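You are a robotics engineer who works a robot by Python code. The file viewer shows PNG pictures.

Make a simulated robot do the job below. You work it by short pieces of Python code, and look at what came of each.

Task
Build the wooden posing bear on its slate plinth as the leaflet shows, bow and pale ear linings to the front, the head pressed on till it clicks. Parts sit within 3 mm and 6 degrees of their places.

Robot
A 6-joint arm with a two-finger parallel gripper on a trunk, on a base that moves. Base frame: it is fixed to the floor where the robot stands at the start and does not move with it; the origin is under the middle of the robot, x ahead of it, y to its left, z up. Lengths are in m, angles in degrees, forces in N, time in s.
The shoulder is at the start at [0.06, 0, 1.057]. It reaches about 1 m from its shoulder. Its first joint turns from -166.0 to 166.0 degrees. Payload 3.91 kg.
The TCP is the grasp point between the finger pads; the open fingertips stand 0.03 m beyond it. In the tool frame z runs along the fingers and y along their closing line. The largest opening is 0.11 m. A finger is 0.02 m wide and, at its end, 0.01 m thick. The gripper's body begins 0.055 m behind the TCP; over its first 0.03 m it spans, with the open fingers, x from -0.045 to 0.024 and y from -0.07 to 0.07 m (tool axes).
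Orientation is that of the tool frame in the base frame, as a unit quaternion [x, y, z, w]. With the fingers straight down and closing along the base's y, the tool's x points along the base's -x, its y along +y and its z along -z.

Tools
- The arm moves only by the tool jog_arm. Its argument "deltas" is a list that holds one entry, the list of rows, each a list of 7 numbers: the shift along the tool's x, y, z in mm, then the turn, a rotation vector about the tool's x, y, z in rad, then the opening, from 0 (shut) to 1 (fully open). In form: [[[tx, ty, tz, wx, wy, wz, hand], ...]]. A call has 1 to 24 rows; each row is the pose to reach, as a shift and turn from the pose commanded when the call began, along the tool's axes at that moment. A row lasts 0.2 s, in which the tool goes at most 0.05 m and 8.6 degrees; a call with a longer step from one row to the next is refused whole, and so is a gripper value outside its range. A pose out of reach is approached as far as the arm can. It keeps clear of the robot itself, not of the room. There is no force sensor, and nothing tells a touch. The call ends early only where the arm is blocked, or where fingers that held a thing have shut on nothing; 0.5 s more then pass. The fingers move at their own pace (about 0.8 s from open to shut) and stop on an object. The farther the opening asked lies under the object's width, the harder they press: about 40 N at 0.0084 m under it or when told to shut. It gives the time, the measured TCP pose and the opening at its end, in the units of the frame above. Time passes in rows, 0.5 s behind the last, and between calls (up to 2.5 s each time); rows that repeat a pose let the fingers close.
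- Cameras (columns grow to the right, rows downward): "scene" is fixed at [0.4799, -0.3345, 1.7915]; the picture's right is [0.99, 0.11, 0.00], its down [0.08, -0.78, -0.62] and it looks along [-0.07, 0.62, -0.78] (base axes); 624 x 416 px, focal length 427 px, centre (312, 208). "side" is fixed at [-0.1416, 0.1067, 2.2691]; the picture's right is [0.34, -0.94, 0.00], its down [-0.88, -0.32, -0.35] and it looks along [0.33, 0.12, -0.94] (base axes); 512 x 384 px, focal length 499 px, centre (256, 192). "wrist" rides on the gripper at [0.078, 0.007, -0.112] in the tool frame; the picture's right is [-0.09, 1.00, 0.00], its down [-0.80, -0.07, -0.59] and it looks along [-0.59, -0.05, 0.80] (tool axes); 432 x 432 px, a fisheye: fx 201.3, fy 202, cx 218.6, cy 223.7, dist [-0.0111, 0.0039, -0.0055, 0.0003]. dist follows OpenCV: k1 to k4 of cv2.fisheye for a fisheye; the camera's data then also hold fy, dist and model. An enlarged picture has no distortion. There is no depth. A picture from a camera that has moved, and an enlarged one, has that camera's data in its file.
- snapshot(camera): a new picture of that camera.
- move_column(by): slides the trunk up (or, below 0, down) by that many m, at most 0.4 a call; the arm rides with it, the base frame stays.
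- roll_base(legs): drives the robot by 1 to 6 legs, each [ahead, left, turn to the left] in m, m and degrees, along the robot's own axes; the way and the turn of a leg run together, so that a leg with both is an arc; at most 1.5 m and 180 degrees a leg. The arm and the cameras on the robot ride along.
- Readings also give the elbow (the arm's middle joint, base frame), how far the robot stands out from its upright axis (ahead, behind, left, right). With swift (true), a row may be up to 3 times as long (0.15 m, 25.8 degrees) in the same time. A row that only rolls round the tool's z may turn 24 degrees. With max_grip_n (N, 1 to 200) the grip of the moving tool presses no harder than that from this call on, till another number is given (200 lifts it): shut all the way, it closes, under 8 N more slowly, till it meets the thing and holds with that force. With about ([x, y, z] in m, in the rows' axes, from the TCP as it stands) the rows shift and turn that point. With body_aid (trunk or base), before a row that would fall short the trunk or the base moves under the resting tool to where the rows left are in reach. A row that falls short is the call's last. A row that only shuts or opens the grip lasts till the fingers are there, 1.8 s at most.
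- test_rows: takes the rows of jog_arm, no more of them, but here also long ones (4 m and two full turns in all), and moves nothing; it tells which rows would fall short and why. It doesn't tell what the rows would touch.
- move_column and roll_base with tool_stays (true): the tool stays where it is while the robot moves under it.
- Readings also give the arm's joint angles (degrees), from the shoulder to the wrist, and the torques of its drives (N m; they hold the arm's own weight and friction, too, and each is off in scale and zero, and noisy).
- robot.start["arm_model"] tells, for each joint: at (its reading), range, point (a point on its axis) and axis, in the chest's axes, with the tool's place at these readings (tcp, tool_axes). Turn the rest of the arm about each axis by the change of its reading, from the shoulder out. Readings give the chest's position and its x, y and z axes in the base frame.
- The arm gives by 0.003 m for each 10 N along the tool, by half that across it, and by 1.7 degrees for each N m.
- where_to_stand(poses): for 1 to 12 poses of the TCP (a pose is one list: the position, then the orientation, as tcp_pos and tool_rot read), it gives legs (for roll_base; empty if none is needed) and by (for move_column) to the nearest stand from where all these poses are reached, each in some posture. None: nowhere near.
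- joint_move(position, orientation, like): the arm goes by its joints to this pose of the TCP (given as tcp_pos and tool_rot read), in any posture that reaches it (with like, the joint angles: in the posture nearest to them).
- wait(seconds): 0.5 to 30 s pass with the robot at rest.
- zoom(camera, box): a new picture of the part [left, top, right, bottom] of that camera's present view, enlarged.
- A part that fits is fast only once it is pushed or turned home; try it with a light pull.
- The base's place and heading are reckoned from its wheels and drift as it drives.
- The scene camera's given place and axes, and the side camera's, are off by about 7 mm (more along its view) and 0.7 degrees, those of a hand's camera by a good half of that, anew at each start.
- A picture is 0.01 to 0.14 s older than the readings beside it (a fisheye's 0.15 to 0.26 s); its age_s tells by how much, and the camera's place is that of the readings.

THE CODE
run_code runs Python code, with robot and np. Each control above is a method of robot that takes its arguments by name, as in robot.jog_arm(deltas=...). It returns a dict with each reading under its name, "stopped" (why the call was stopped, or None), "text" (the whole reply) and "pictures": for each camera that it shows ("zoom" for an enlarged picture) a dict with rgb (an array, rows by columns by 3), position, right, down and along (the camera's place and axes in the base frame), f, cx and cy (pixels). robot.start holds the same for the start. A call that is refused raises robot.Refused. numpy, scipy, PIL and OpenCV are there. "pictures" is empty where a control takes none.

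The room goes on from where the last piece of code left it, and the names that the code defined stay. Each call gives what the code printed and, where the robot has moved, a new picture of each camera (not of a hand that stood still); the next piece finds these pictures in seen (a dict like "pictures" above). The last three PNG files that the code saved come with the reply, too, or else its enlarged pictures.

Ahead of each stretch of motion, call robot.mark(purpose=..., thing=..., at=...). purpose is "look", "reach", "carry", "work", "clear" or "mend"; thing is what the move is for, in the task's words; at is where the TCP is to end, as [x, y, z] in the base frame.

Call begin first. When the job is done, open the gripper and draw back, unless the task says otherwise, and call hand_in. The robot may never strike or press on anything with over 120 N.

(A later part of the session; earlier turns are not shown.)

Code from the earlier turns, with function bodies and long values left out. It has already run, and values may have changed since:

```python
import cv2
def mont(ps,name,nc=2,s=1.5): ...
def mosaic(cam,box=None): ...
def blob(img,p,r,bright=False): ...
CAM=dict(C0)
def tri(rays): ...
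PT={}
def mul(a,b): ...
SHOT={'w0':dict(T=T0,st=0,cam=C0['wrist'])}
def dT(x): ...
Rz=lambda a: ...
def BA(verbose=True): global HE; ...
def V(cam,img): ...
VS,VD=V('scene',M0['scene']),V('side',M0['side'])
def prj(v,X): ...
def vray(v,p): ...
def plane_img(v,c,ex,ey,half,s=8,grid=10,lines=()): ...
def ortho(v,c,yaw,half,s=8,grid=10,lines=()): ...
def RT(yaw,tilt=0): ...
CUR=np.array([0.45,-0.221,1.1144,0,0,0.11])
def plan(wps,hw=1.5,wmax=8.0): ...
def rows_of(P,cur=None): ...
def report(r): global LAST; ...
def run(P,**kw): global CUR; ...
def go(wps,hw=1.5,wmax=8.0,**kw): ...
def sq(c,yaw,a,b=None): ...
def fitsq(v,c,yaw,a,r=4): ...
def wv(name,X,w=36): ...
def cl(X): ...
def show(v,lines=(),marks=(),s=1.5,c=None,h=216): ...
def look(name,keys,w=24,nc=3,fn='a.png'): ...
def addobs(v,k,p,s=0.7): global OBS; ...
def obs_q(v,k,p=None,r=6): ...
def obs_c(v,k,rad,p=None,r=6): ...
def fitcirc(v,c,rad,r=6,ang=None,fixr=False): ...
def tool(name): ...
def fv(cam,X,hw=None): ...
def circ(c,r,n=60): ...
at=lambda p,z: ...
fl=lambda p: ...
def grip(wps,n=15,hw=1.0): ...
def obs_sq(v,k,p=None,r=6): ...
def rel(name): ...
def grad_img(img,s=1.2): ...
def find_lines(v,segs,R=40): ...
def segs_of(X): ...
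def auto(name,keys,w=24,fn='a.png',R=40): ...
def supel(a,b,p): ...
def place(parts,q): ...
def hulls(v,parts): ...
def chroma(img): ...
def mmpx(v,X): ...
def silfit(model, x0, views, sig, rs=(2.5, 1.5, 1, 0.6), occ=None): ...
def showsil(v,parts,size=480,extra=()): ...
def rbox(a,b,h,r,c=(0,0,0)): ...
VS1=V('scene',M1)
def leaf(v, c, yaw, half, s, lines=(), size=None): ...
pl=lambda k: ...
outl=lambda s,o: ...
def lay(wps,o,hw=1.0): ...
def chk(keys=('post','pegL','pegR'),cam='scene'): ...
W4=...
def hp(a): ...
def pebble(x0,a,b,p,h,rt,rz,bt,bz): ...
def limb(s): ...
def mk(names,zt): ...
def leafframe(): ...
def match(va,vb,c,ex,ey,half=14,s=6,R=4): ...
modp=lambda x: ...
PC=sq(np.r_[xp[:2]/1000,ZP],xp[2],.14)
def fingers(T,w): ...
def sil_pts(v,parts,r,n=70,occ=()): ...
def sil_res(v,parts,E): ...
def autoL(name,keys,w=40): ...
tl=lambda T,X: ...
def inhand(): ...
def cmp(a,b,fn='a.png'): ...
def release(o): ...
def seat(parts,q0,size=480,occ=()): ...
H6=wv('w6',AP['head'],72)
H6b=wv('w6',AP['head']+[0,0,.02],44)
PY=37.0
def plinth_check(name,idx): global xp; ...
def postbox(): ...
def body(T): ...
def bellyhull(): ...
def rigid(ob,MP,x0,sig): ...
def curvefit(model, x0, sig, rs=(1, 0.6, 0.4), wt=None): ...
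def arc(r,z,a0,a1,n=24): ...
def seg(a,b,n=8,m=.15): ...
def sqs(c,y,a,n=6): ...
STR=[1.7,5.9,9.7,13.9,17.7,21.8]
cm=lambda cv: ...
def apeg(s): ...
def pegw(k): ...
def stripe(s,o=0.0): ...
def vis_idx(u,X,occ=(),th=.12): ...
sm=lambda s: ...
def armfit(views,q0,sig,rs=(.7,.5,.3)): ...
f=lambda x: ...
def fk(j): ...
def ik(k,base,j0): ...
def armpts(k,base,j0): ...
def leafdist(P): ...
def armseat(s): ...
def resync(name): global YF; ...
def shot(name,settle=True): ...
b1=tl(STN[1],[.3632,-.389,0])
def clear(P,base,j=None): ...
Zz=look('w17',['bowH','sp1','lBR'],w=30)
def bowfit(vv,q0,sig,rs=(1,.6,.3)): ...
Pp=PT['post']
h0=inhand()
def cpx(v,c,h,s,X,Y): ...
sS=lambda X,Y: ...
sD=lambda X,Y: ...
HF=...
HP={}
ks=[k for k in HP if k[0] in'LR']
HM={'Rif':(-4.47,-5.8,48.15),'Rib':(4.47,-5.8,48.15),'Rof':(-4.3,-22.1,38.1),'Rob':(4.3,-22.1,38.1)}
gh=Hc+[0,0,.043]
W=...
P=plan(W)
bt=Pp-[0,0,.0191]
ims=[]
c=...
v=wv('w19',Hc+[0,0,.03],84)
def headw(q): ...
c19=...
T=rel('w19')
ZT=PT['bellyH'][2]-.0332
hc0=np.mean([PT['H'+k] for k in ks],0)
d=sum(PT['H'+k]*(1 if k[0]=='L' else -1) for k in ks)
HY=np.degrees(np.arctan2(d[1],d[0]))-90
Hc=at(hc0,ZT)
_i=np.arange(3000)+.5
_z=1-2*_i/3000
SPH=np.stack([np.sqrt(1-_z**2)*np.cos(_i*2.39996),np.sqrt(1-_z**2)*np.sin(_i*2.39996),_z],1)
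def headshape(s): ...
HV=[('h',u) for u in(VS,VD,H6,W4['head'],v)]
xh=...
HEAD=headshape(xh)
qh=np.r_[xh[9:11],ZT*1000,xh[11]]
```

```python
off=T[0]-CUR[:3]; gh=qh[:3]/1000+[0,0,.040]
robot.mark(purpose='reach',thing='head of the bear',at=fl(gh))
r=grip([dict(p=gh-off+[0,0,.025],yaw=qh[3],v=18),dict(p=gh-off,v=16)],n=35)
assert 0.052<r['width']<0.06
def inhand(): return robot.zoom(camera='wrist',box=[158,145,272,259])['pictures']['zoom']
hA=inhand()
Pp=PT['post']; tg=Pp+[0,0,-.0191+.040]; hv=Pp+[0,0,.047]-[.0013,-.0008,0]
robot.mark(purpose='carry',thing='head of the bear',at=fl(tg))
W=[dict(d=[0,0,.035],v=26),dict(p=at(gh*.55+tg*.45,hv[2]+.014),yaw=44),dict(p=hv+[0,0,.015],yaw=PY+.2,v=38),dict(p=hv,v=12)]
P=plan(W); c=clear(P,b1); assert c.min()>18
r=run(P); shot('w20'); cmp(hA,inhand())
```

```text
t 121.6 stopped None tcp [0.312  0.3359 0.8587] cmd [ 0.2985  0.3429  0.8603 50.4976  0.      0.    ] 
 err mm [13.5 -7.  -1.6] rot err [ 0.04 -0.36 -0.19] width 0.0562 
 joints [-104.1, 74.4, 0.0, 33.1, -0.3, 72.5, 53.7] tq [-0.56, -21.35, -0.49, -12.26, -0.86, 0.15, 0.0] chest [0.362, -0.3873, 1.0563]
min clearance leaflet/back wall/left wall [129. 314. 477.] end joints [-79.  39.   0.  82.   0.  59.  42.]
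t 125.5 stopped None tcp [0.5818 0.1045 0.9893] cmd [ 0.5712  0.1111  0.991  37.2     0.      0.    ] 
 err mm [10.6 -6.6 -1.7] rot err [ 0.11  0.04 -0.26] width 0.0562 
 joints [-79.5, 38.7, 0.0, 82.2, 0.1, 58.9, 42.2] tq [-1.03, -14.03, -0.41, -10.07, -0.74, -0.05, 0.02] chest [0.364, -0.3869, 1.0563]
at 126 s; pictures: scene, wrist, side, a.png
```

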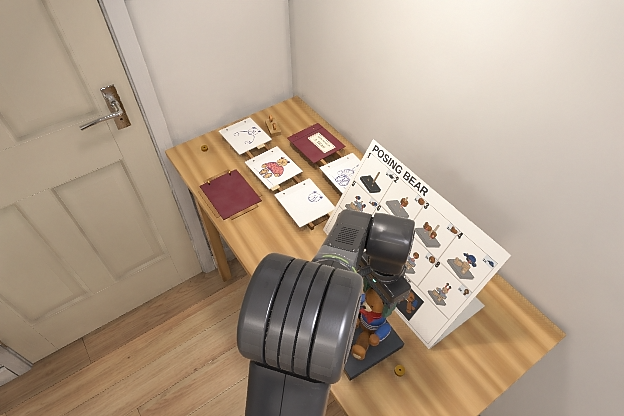

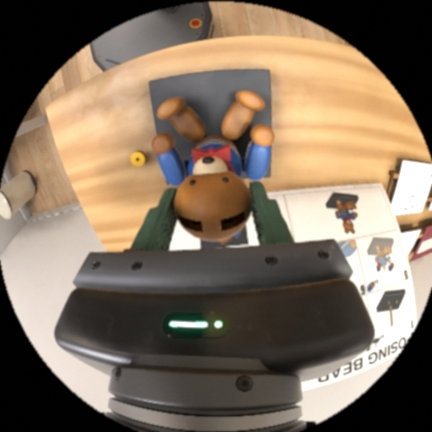

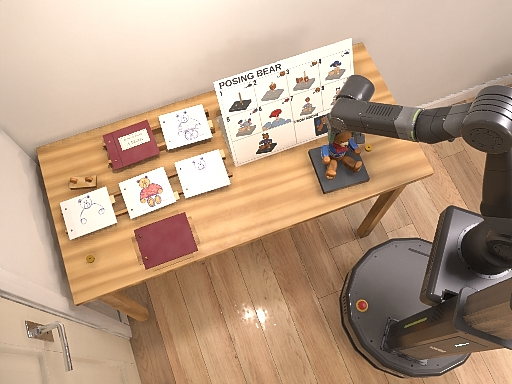

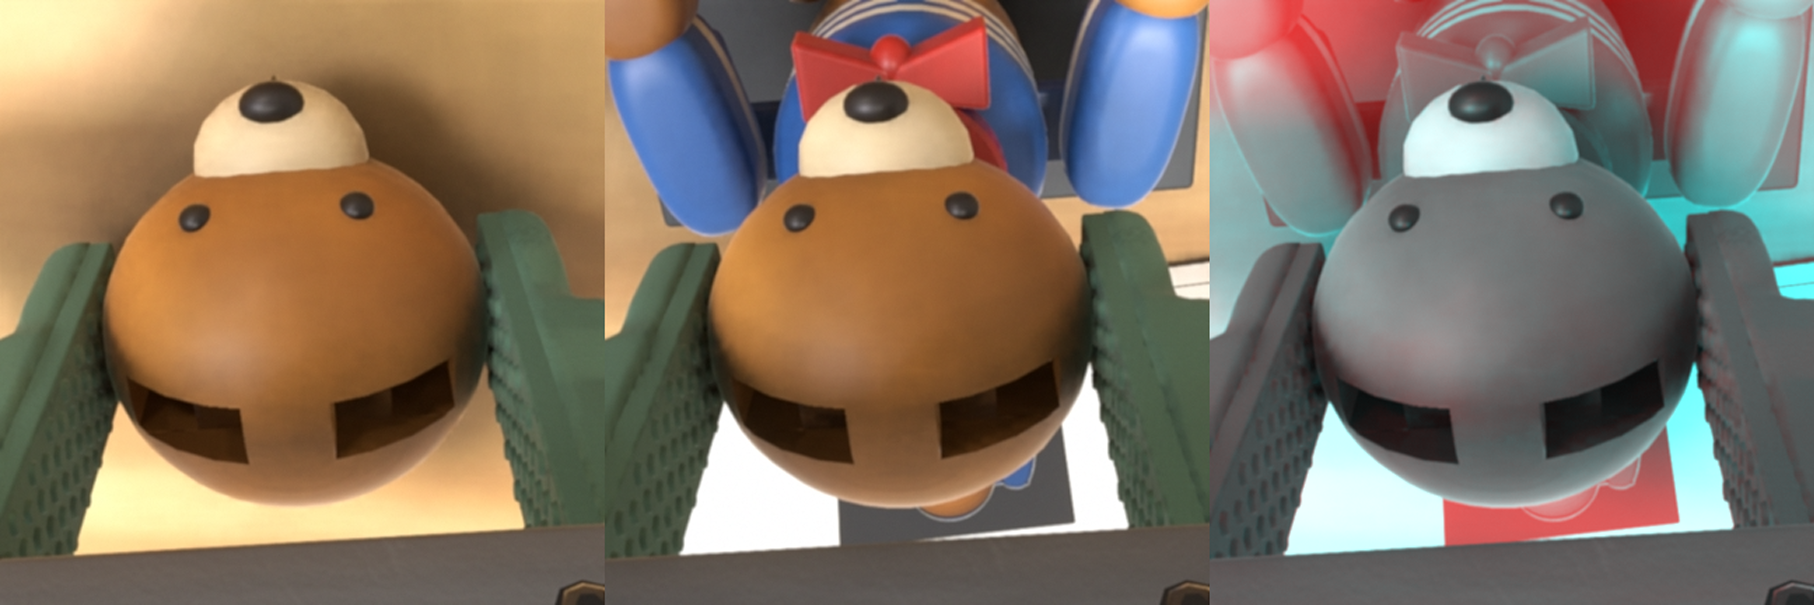

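```python
auto('w20',['sp1','qTL'],fn=None); autoL('w20',['Lbear','L5','Lhead']); BA(False); T=rel('w20'); ZP=PT['post'][2]-.1006; Pp=PT['post']
plinth_check('w20',[1,2])
def onhead(x,y): return np.stack([x,y,xh[3]+xh[2]*np.sqrt(1-(x/xh[0])**2-(y/xh[1])**2)+.2],1)/1000
o_=np.ones(10); SLOT=[]
for s in(1,-1):
    SLOT+=[onhead(np.linspace(-3.5,3.5,10),o_*s*5.8),onhead(-4.5*o_,s*np.linspace(7,15,10)),onhead(4.5*o_,s*np.linspace(7,15,10))]
BEADS=[(SPH[::6]*[2.2,2.2,2.2]+[-23.1,s*10.7,30.5])/1000 for s in(1,-1)]+[(SPH[::6]*[3.1,4.6,3.1]+[-33.8,0,19.6])/1000]
def silcurves(u,parts,q0,occ,n=70):
    it=[]
    for i,Q,N,a,b,w in sil_pts(u,place(parts,q0),2,n=n,occ=occ):
        X=parts[i][a]*(1-w)+parts[i][b]*w; dd=np.linalg.norm(np.diff(prj(u,place([X],q0)[0]),axis=0),axis=1)
        if len(X)>2: it+=[(u,X[g]) for g in np.split(np.arange(len(X)),np.where(dd>1.6*np.median(dd))[0]+1) if len(g)>2]
    return it
def free(u,X,occ): return all(cv2.pointPolygonTest(O.astype(np.float32),(float(p[0]),float(p[1])),True)<-2 for O in hulls(u,occ) for p in prj(u,X))
def headfit(views,q0,sig,rs=(1,.6,.4)):
    it=[]
    for u in views:
        occ=u.get('occ',()); it+=silcurves(u,HEAD,q0,occ)
        for b in BEADS: it+=silcurves(u,[b],q0,occ,16)
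        it+=[(u,X) for X in SLOT if free(u,place([X],q0)[0],occ)]
    q,sd=curvefit(cm(it),q0,sig,rs); return q,sd,cm(it)(q)
def handocc(T,w): return [rbox(22,11,90,.5,(0,s*(w*500+5.5),-15))@T[1].T+T[0] for s in(1,-1)]+[rbox(22,18,60,.5,(0,s*(w*500+9),-22))@T[1].T+T[0] for s in(1,-1)]+[rbox(47,142,45,1,(0,0,-77))@T[1].T+T[0],rbox(28,32,32,1,(-34,0,-80))@T[1].T+T[0]]
def camocc(T): return [rbox(44,38,44,5,(86,8,-122))@T[1].T+T[0],rbox(50,18,30,2,(55,6,-140))@T[1].T+T[0]]
hb=tl(T,[0,0,.040]); q0=np.r_[hb*1000,PY,0,0]
v=wv('w20',hb+Rz(PY)@[-.004,0,.028],100); vs=fv('scene',hb+[0,0,.01],(54,36)); vd=fv('side',hb+[0,0,.01],(44,33))
v['occ']=fingers(T,.0562); vs['occ']=vd['occ']=handocc(T,.0562)+camocc(T)
qw,sd,cvs=headfit([v],q0,[2,2,1,2,2,2],rs=(1.5,1,.5,.3)); print('wrist',qw,sd.round(2),qw[:3]-Pp*1000,'in tool',(qw[:3]-T[0]*1000)@T[1])
for nm,vv,sg in(('scene',[vs],[2,2,0,0,0,0]),('side',[vd],[2,2,0,0,0,0]),('all',[v,vs,vd],[2,2,1,2,2,2])):
    q,sd,cvs=headfit(vv,qw,sg); print(nm,q,sd.round(2),q[:3]-Pp*1000)
mont([show(u,[X for w_,X in cvs if w_ is u],c=None if u is v else hb+[0,0,.01]) for u in(v,vs,vd)],'a.png',nc=3,s=1)
```

```text
sp1 [0.2614 1.1464 0.    ] 0.0027737096936050064
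qTL [-0.2367 -0.1437]
Lbear 0.97 [ 0.26 -1.7  -1.59]
L5 0.94 [ 0.13 -1.73 -1.78]
Lhead 0.98 [ 0.22 -1.67 -1.6 ]
w20 tool [0.5714 0.1099 0.9897] minus cmd [ 0.2301 -1.1311 -1.3851] rot [ 0.0254  0.1955 -0.0644]
rms 0.76
rms 0.29
plinth in wrist [-0.2515  0.0419  0.0091  0.      1.238   0.    ]
rms 0.87
wrist [571.6856 110.5793 951.4443  37.4807   0.7579  -0.2615] [0.06 0.07 0.08 0.1  0.1  0.1 ] [-0.7447  0.2693  7.317 ] in tool [-0.7288  0.2534 38.2114]
rms 1.03
scene [571.9086 110.2591 951.4443  37.4807   0.7579  -0.2615] [0.03 0.03 0.   0.   0.   0.  ] [-0.5217 -0.0509  7.317 ]
rms 0.89
side [571.5764 110.6341 951.4443  37.4807   0.7579  -0.2615] [0.03 0.04 0.   0.   0.   0.  ] [-0.8539  0.3241  7.317 ]
rms 0.99
all [571.832  110.5544 951.0697  37.491    0.695   -0.1148] [0.05 0.05 0.06 0.08 0.09 0.09] [-0.5983  0.2445  6.9424]
at 126 s; pictures: a.png
```

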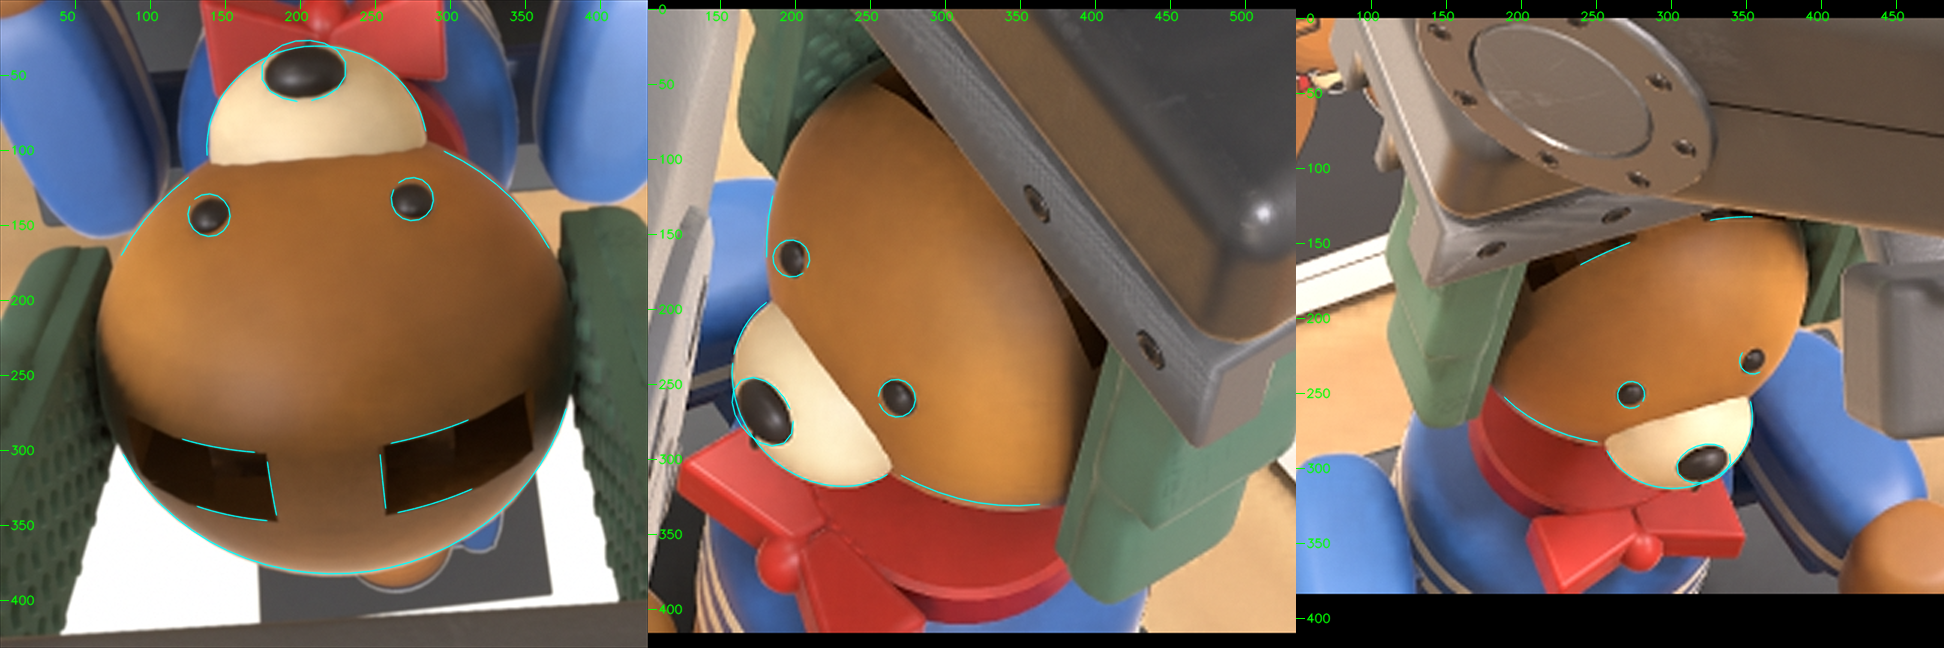

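```python
BEADS=[(SPH[::6]*[1.9,1.9,1.9]+[-23.1,s*10.7,30.5])/1000 for s in(1,-1)]+[(SPH[::6]*[2.7,4.3,2.9]+[-33.8,0,19.6])/1000]
zref=CUR[2]-.0070   # commanded z at which the head's underside is level with the post's tip
def headnow(dz=None,fn='a.png',held=True):
    Tn=(CUR[:3]+[.0002,-.0011,-.0014],RT(CUR[3],CUR[4])); dz=CUR[2]-zref if dz is None else dz
    c=Pp+[0,0,dz]; vs=fv('scene',c+[0,0,.01],(54,36)); vd=fv('side',c+[0,0,.01],(44,33))
    if held: vs['occ']=vd['occ']=handocc(Tn,.0562)+camocc(Tn)+[rbox(200,200,60,20,(0,0,-215))@Tn[1].T+Tn[0]][:0]
    q=np.r_[c*1000,PY,0,0]
    for rs in((1.5,1),(.6,.4)): q,sd,cvs=headfit([vs,vd],q,[.5,.5,4,1,.5,.5],rs)
    print('head - seat',(q[:3]-Pp*1000+[0,0,19.1]).round(2),(q[3:]-[PY,0,0]).round(2),'cmd - seat %.1f'%((CUR[2]-zref)*1000+19.1))
    mont([show(u,[X for w_,X in cvs if w_ is u],c=c+[0,0,.01]) for u in(vs,vd)]+[show(inhand())],fn,nc=3,s=1); return q
r=go([dict(d=[.00065,-.0002,-.004],yaw=CUR[3]-.4,v=4),dict(d=[0,0,-.0221],v=4)],hw=1)
q=headnow()
```

```text
t 128.1 stopped None tcp [0.5828 0.1051 0.9686] cmd [ 0.5718  0.1109  0.9649 36.8     0.      0.    ] 
 err mm [11.  -5.8  3.7] rot err [ 0.    0.   -0.22] width 0.0562 
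 joints [-79.5, 40.7, 0.0, 83.0, -0.1, 56.3, 42.7] tq [-1.25, -10.28, -0.36, -7.02, -0.24, -0.36, -0.05] chest [0.3623, -0.3885, 1.0577]
rms 1.56
rms 0.89
head - seat [-0.17  0.28  5.14] [ 0.44  1.12 -0.32] cmd - seat -0.0
at 128 s; pictures: scene, wrist, side, a.png
```

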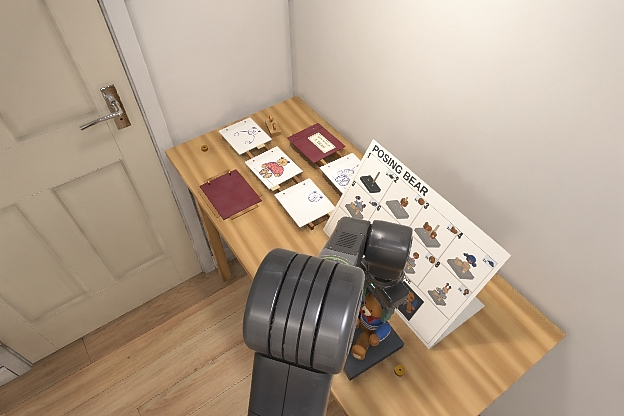

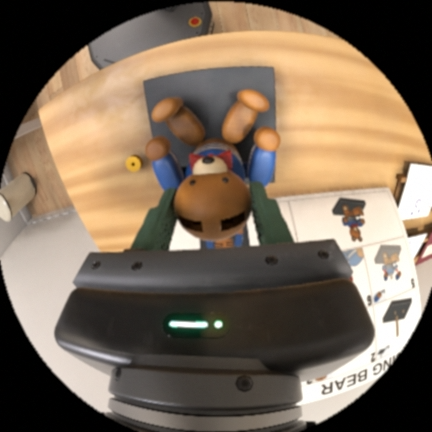

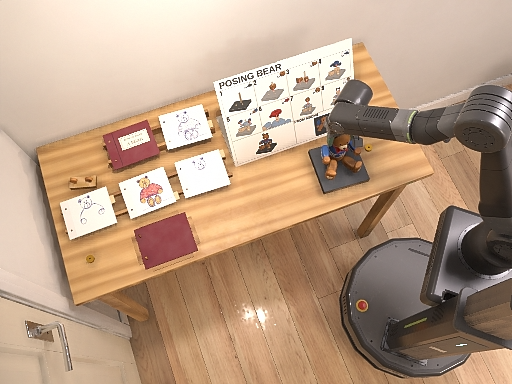

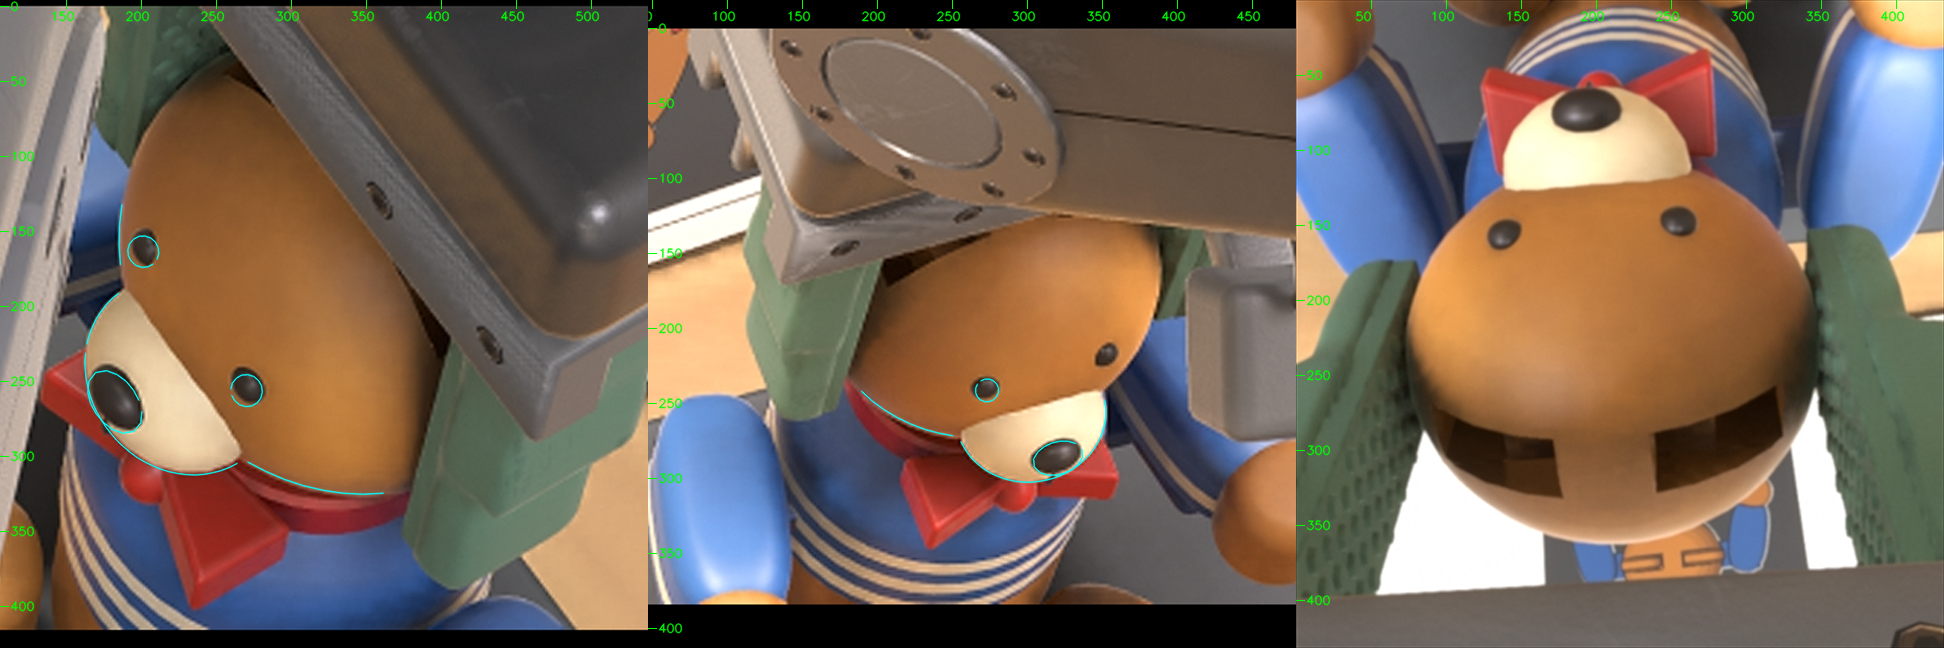

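```python
robot.mark(purpose='work',thing='head of the bear',at=fl(tg))
r=go([dict(d=[0,0,-.007],v=2.5)],hw=1)
dz=r['tcp_pos'][2]-0.9686+.0051-.0191; print(dz)
q=headnow(dz)
```

```text
t 129.3 stopped None tcp [0.5826 0.1035 0.966 ] cmd [ 0.5718  0.1109  0.9579 36.8     0.      0.    ] 
 err mm [10.8 -7.4  8.1] rot err [-0.22 -0.07 -0.08] width 0.0562 
 joints [-79.5, 41.2, 0.0, 83.0, -0.2, 56.0, 42.7] tq [-1.89, -7.36, -0.18, -5.51, 0.18, -1.46, 0.03] chest [0.3627, -0.389, 1.057]
-0.016600000000000045
rms 1.02
rms 0.9
head - seat [-0.4  -0.02  0.57] [0.38 0.2  1.58] cmd - seat -7.0
at 129 s; pictures: scene, wrist, side, a.png
```

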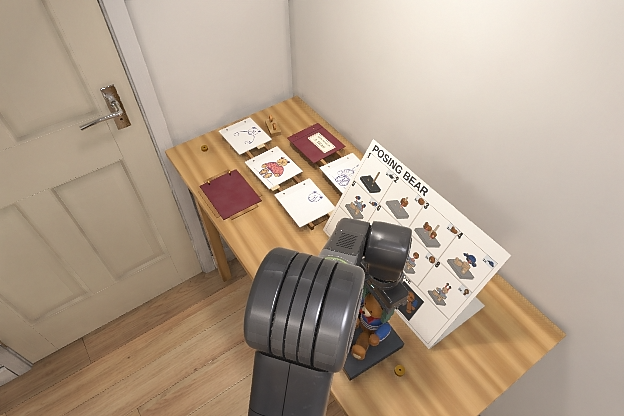

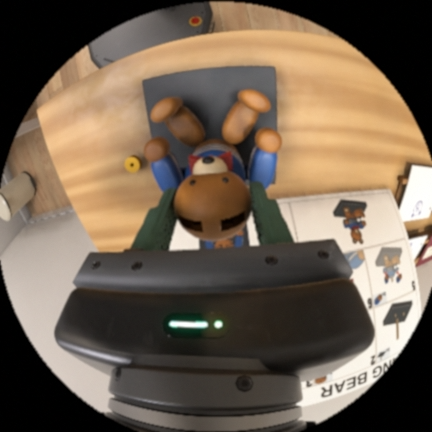

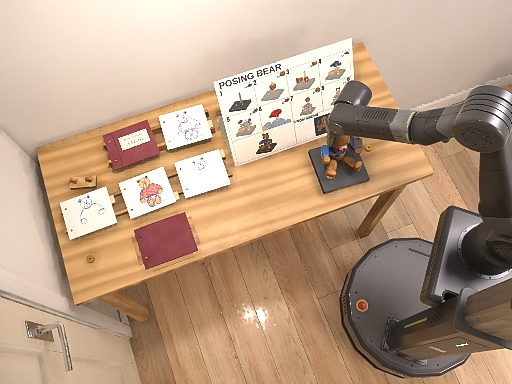

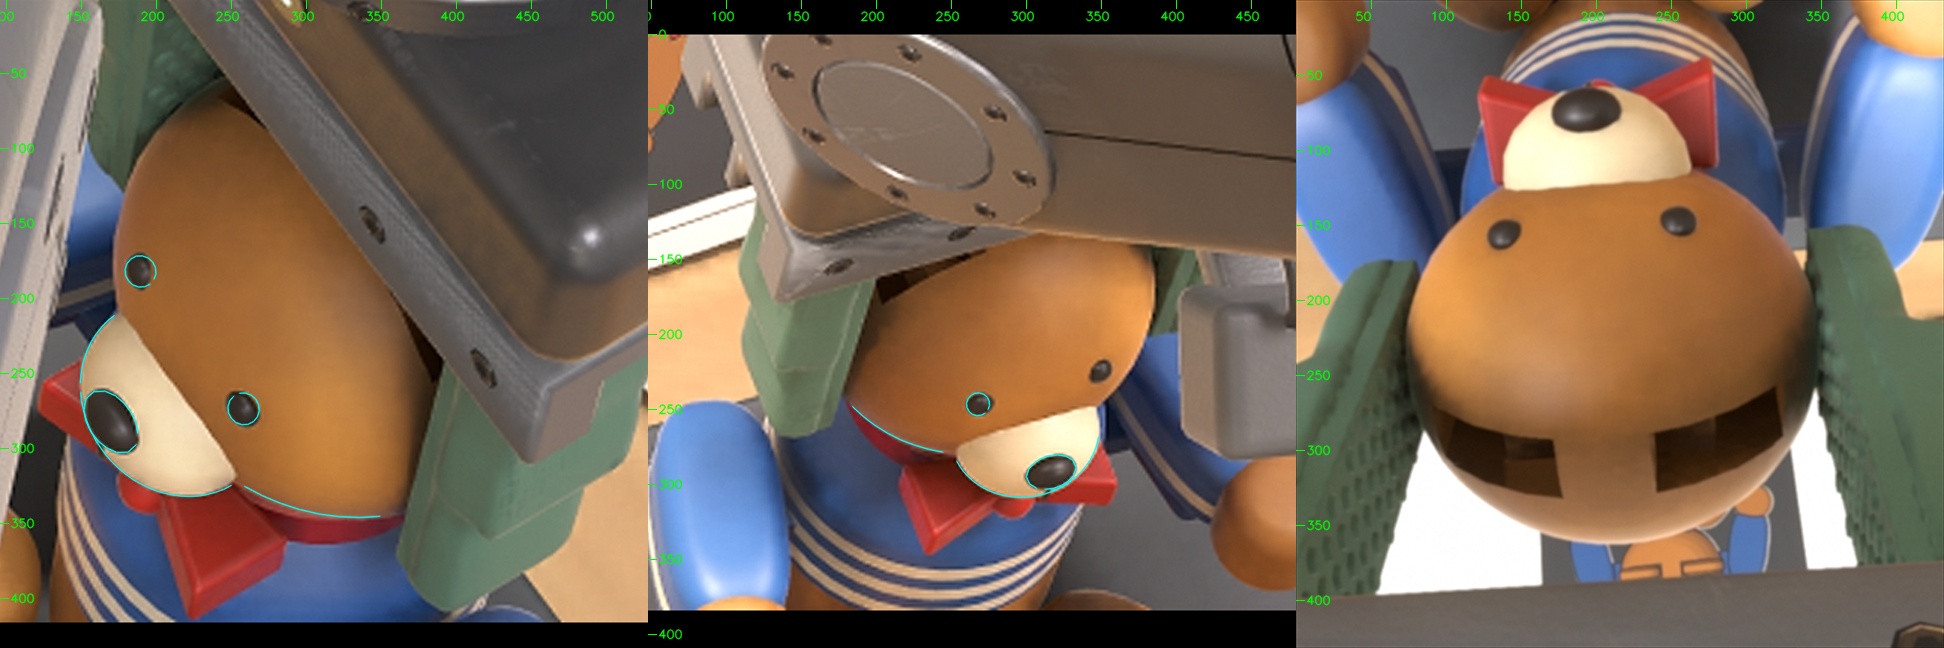

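```python
def eyez():
    out=[]
    for c,hw in(('scene',(54,36)),('side',(44,33))):
        u=fv(c,Pp+[0,0,-.009],hw); X=Pp+[0,0,-.0191]+Rz(PY)@np.array([-23.1,-10.7 if c=='scene' else 10.7,30.5])/1000
        p=blob(u['rgb'][...,[0,0,0]],prj(u,X)[0],18); o,d=vray(u,p); t=((X-o)[:2]@d[:2])/(d[:2]@d[:2]); out.append(((o+t*d-X)*1000).round(2))
    print('eye - seated place',out)
eyez()
r=go([dict(d=[0,0,-.005],v=2.5)],hw=1)
eyez()
```

```text
eye - seated place [array([ 0.29, -0.05,  1.78]), array([-0.  , -0.02,  2.07])]
t 130.4 stopped None tcp [0.583  0.1043 0.9642] cmd [ 0.5718  0.1109  0.9529 36.8     0.      0.    ] 
 err mm [11.2 -6.6 11.3] rot err [ 0.18 -0.18 -0.08] width 0.0562 
 joints [-79.5, 41.3, 0.0, 83.1, -0.2, 55.5, 42.7] tq [-1.03, -5.39, -0.39, -2.11, 0.55, -1.04, -0.08] chest [0.3626, -0.3894, 1.0569]
eye - seated place [array([ 0.28, -0.05,  1.88]), array([0.  , 0.03, 2.  ])]
at 130 s; pictures: scene, wrist, side, 551_zoom.png, 553_zoom.png, 554_zoom.png
```

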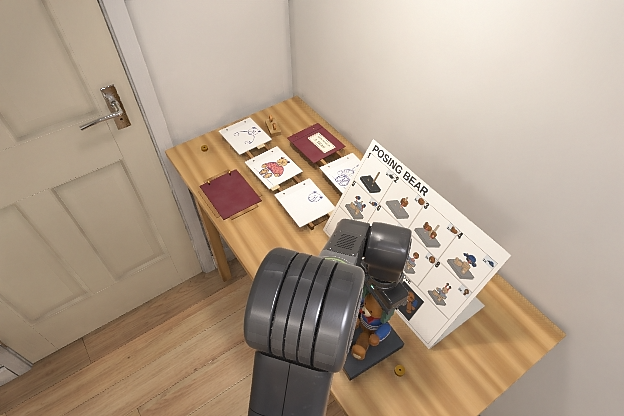

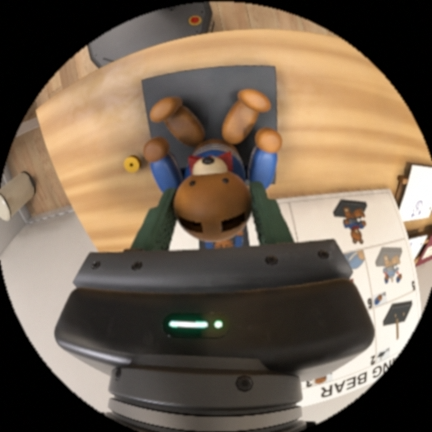

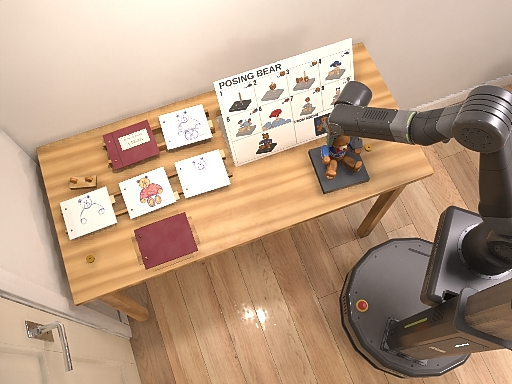

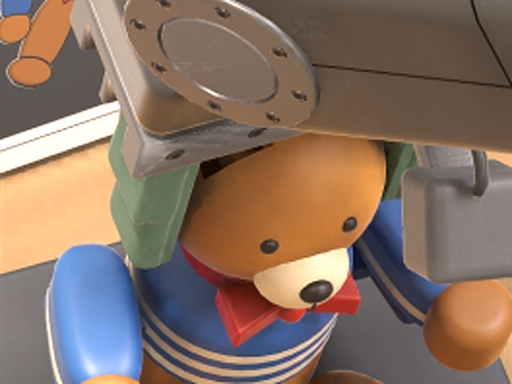

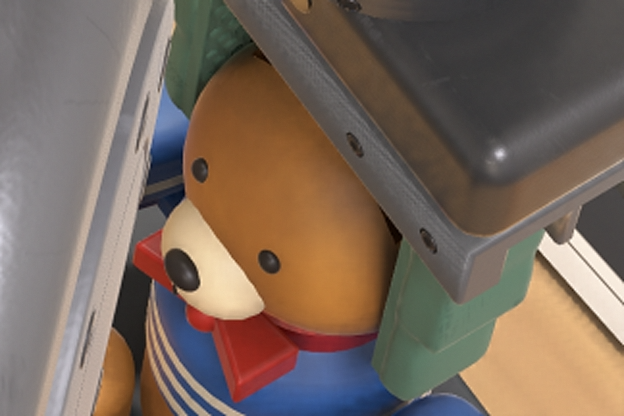

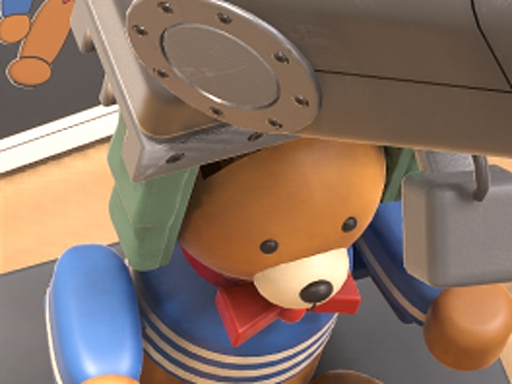

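```python
shot('w21',False); SHOT['w21']['T']=(CUR[:3]+[.0005,-.0006,.0105],SHOT['w21']['T'][1]); CAM['w21']=mul(SHOT['w21']['T'],HE)
auto('w21',['sp1'],fn=None); autoL('w21',['Lbear','L5','Lhead']); BA(False); T=rel('w21'); Pp=PT['post']; ZP=Pp[2]-.1006
plinth_check('w21',[1,2])
hb=Pp+[0,0,-.0175]; v=wv('w21',hb+Rz(PY)@[-.004,0,.028],104); vs=fv('scene',hb+[0,0,.0],(54,36)); vd=fv('side',hb+[0,0,.0],(44,33))
v['occ']=fingers(T,.0562); vs['occ']=vd['occ']=handocc(T,.0562)+camocc(T)
qw,sd,cvs=headfit([v],np.r_[hb*1000,PY+.3,0,0],[2,2,2,2,2,2],rs=(1.5,1,.5,.3)); print('wrist',qw[:3]-Pp*1000+[0,0,19.1],qw[3:],'in tool',(qw[:3]-T[0]*1000)@T[1])
q,sd,cvs=headfit([v,vs,vd],qw,[2,2,2,2,2,2]); print('all',q[:3]-Pp*1000+[0,0,19.1],q[3:])
# bow wing corners from the picture before it was picked up
u=Zz['bowH']; ct=Pp-[0,0,.0281]; bt=Pp-[0,0,.0191]
Lb=[(arc(19.85,-1,150,350)+bt,(0,255,0)),(arc(19.85,-8,150,350)+bt,(0,255,0))]+[(arc(28,z-39.04,150,330)+ct,(0,255,0)) for z in STR[4:]]
mont([show(u,[X for w_,X in cvs if w_ is u]+Lb,c=None if u is v else hb,s=2) for u in(v,vs,vd)],'a.png',nc=2,s=1)
```

```text
sp1 [0.4854 0.4354 0.    ] 0.002752590732836382
Lbear 0.97 [-0.7   0.92  0.12]
L5 0.94 [-0.5   1.06  0.54]
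Lhead 0.99 [-0.58  0.9   0.27]
w21 tool [0.5716 0.11   0.9643] minus cmd [-0.2487 -0.8165 11.3861] rot [ 0.0641 -0.245   0.1493]
rms 0.78
rms 0.29
plinth in wrist [-0.2591 -0.0236 -0.0294  0.      0.9858  0.    ]
rms 0.83
wrist [-0.3619  0.22    1.8917] [37.315   0.3236 -0.074 ] in tool [-0.6033  0.1405 37.4456]
rms 0.95
all [-0.1381  0.2849  1.368 ] [37.3492  0.3173  0.1558]
at 130 s; pictures: a.png
```

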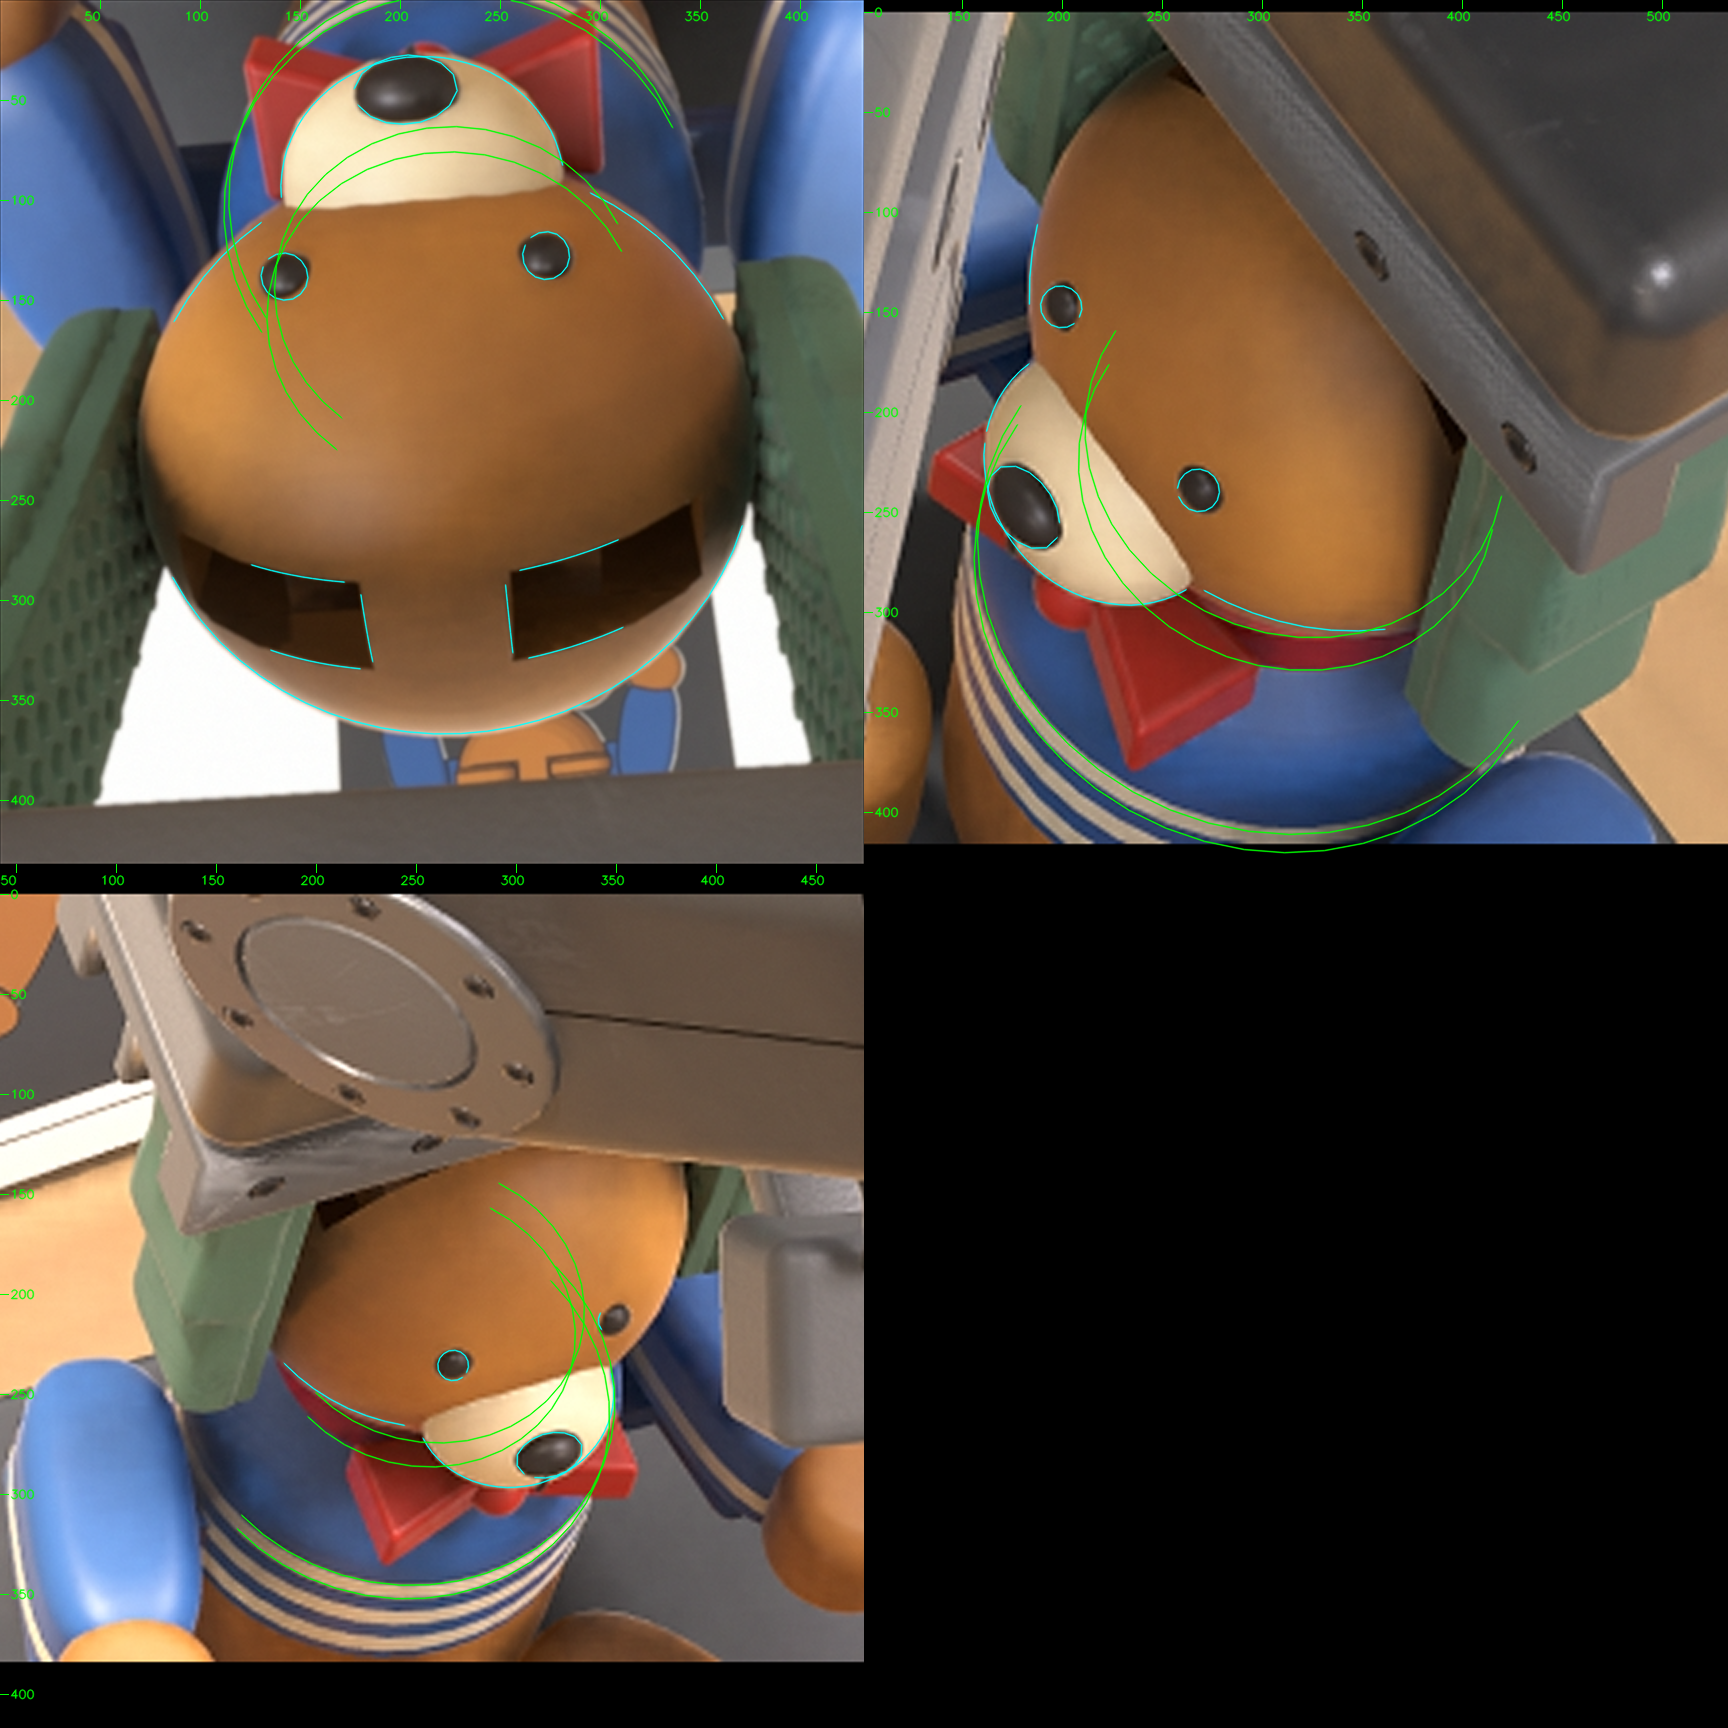

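```python
r=go([dict(z=.9657,v=5),dict(z=.9682,v=1.5)],hw=1)
eyez(); u=fv('scene',PC[2],(36,24)); a=show(VS1,c=PC[2],h=60,s=4); M4=mosaic('scene',(320,350,380,395)); b=show(V('scene',M4),c=PC[2],h=60,s=4)
cmp(dict(rgb=a),dict(rgb=b))
```

```text
t 131.8 stopped None tcp [0.5827 0.1046 0.9665] cmd [ 0.5718  0.1109  0.9682 36.8     0.      0.    ] 
 err mm [10.9 -6.3 -1.7] rot err [-0.33 -0.11 -0.18] width 0.056 
 joints [-79.5, 40.8, 0.0, 83.2, 0.0, 56.0, 42.6] tq [-0.61, -17.43, -0.36, -12.69, -1.07, 0.02, -0.05] chest [0.3629, -0.3868, 1.0569]
eye - seated place [array([ 0.35, -0.06,  4.23]), array([0.  , 0.21, 4.1 ])]
at 132 s; pictures: scene, wrist, side
```

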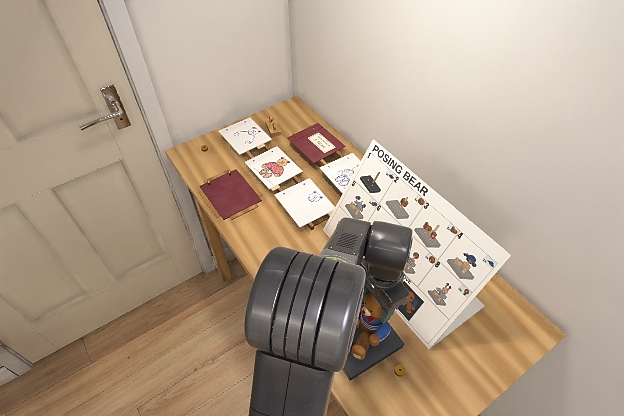

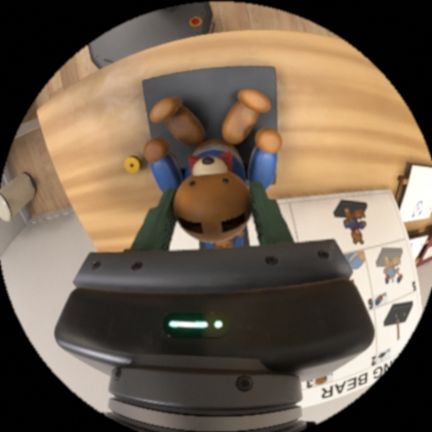

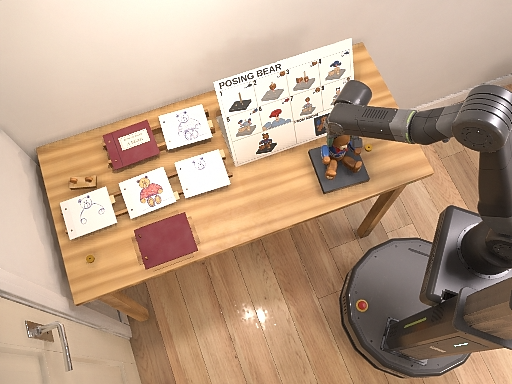

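```python
vs_b=fv('scene',hb,(54,36)); vd_b=fv('side',hb,(44,33))
g=lambda p:(lambda x:np.clip(x/x.mean()*120,0,255))(p.mean(2))
ana=lambda a,b:np.stack([g(a),g(b),g(b)],2).astype(np.uint8)
M4=mosaic('scene',(320,320,420,388))
ims=[ana(show(vs,c=hb,s=1.5),show(vs_b,c=hb,s=1.5)),ana(show(vd,c=hb,s=1.5),show(vd_b,c=hb,s=1.5))]
for i in(2,3): ims.append(ana(show(VS1,c=PC[i],h=54,s=6),show(V('scene',M4),c=PC[i],h=54,s=6)))
mont(ims,'a.png',s=1)
```

```text
at 132 s; pictures: a.png
```

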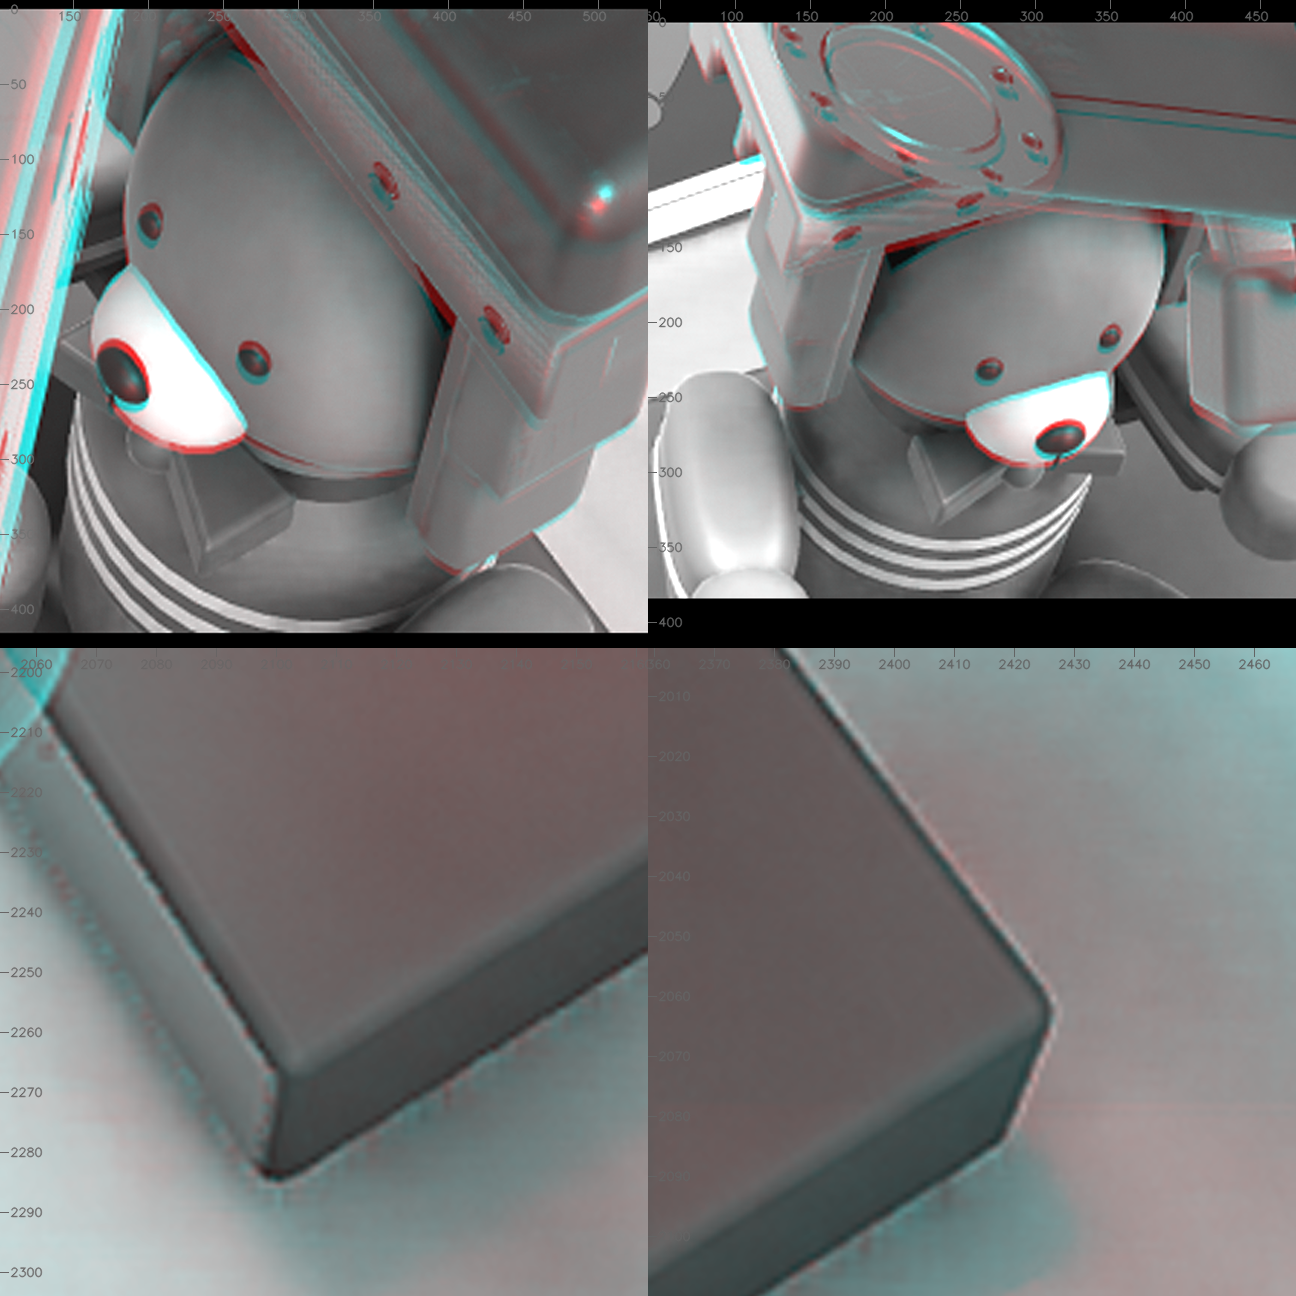

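```python
def headstate(name,dz):
    shot(name,False); SHOT[name]['T']=(CUR[:3]+[.0002,-.0009,dz],SHOT[name]['T'][1]); CAM[name]=mul(SHOT[name]['T'],HE)
    auto(name,['sp1'],fn=None); autoL(name,['Lbear','L5','Lhead']); BA(False); T=rel(name); Pp=PT['post']
    hb=tl(T,[-.0006,0,.0376]); v=wv(name,hb+Rz(PY)@[-.004,0,.028],104); vs=fv('scene',Pp+[0,0,-.0175],(54,36)); vd=fv('side',Pp+[0,0,-.0175],(44,33))
    v['occ']=fingers(T,.0562); vs['occ']=vd['occ']=handocc(T,.0562)+camocc(T)
    qw,sd,cvs=headfit([v],np.r_[hb*1000,PY+.3,0,0],[2,2,2,2,2,2],rs=(1.5,1,.5,.3)); print('wrist',qw[:3]-Pp*1000+[0,0,19.1],qw[3:],'in tool',(qw[:3]-T[0]*1000)@T[1])
    q,sd,cvs=headfit([v,vs,vd],qw,[2,2,2,2,2,2]); print('all',q[:3]-Pp*1000+[0,0,19.1],q[3:]); eyez()
    mont([show(u,[X for w_,X in cvs if w_ is u],c=None if u is v else hb) for u in(v,vs,vd)],'a.png',nc=3,s=1)
r=robot.wait(seconds=.5); report(r)
headstate('w22',-.002)
```

```text
t 132.3 stopped None tcp [0.5827 0.1046 0.9668] cmd [ 0.5718  0.1109  0.9682 36.8     0.      0.    ] 
 err mm [10.9 -6.3 -1.4] rot err [-0.22 -0.07 -0.18] width 0.056 
 joints [-79.5, 40.8, 0.0, 83.2, 0.0, 56.0, 42.6] tq [-0.72, -17.31, -0.28, -13.23, -1.09, 0.03, -0.03] chest [0.3628, -0.3868, 1.057]
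sp1 [ 0.1517 -0.4776  0.    ] 0.0027712531278994736
Lbear 0.97 [-0.42  0.21 -0.31]
L5 0.94 [-0.49  0.27 -0.33]
Lhead 0.98 [-0.43  0.2  -0.34]
w22 tool [0.5718 0.1103 0.9659] minus cmd [ 0.0268 -0.5619 -2.2758] rot [-0.2255  0.0674  0.048 ]
rms 0.83
wrist [-0.3348  0.299   4.1444] [37.2522  0.2512  0.4001] in tool [-0.5617  0.1538 36.7772]
rms 0.94
all [-0.2307  0.16    3.6254] [37.2367  0.1443  0.8611]
code6:19: RuntimeWarning: divide by zero encountered in divide
  w=np.clip(((bg-g)/(bg-fg)-0.25)/0.4,0,1)
code6:19: RuntimeWarning: invalid value encountered in divide
  w=np.clip(((bg-g)/(bg-fg)-0.25)/0.4,0,1)
Traceback (most recent call last):
  File "code85", line 11, in <module>
    headstate('w22',-.002)
    ~~~~~~~~~^^^^^^^^^^^^^
  File "code85", line 8, in headstate
    q,sd,cvs=headfit([v,vs,vd],qw,[2,2,2,2,2,2]); print('all',q[:3]-Pp*1000+[0,0,19.1],q[3:]); eyez()
                                                                                               ~~~~^^
  File "code81", line 6, in eyez
    p=blob(u['rgb'][...,[0,0,0]],prj(u,X)[0],18); o,d=vray(u,p); t=((X-o)[:2]@d[:2])/(d[:2]@d[:2]); out.append(((o+t*d-X)*1000).round(2))
  File "code6", line 16, in blob
    x,y=int(p[0]),int(p[1]); g=img[y-r:y+r+1,x-r:x+r+1].astype(float).mean(2)
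        ~~~^^^^^^
ValueError: cannot convert float NaN to integer
at 132 s; pictures: scene, wrist, side, 583_zoom.png, 584_zoom.png, 585_zoom.png
```

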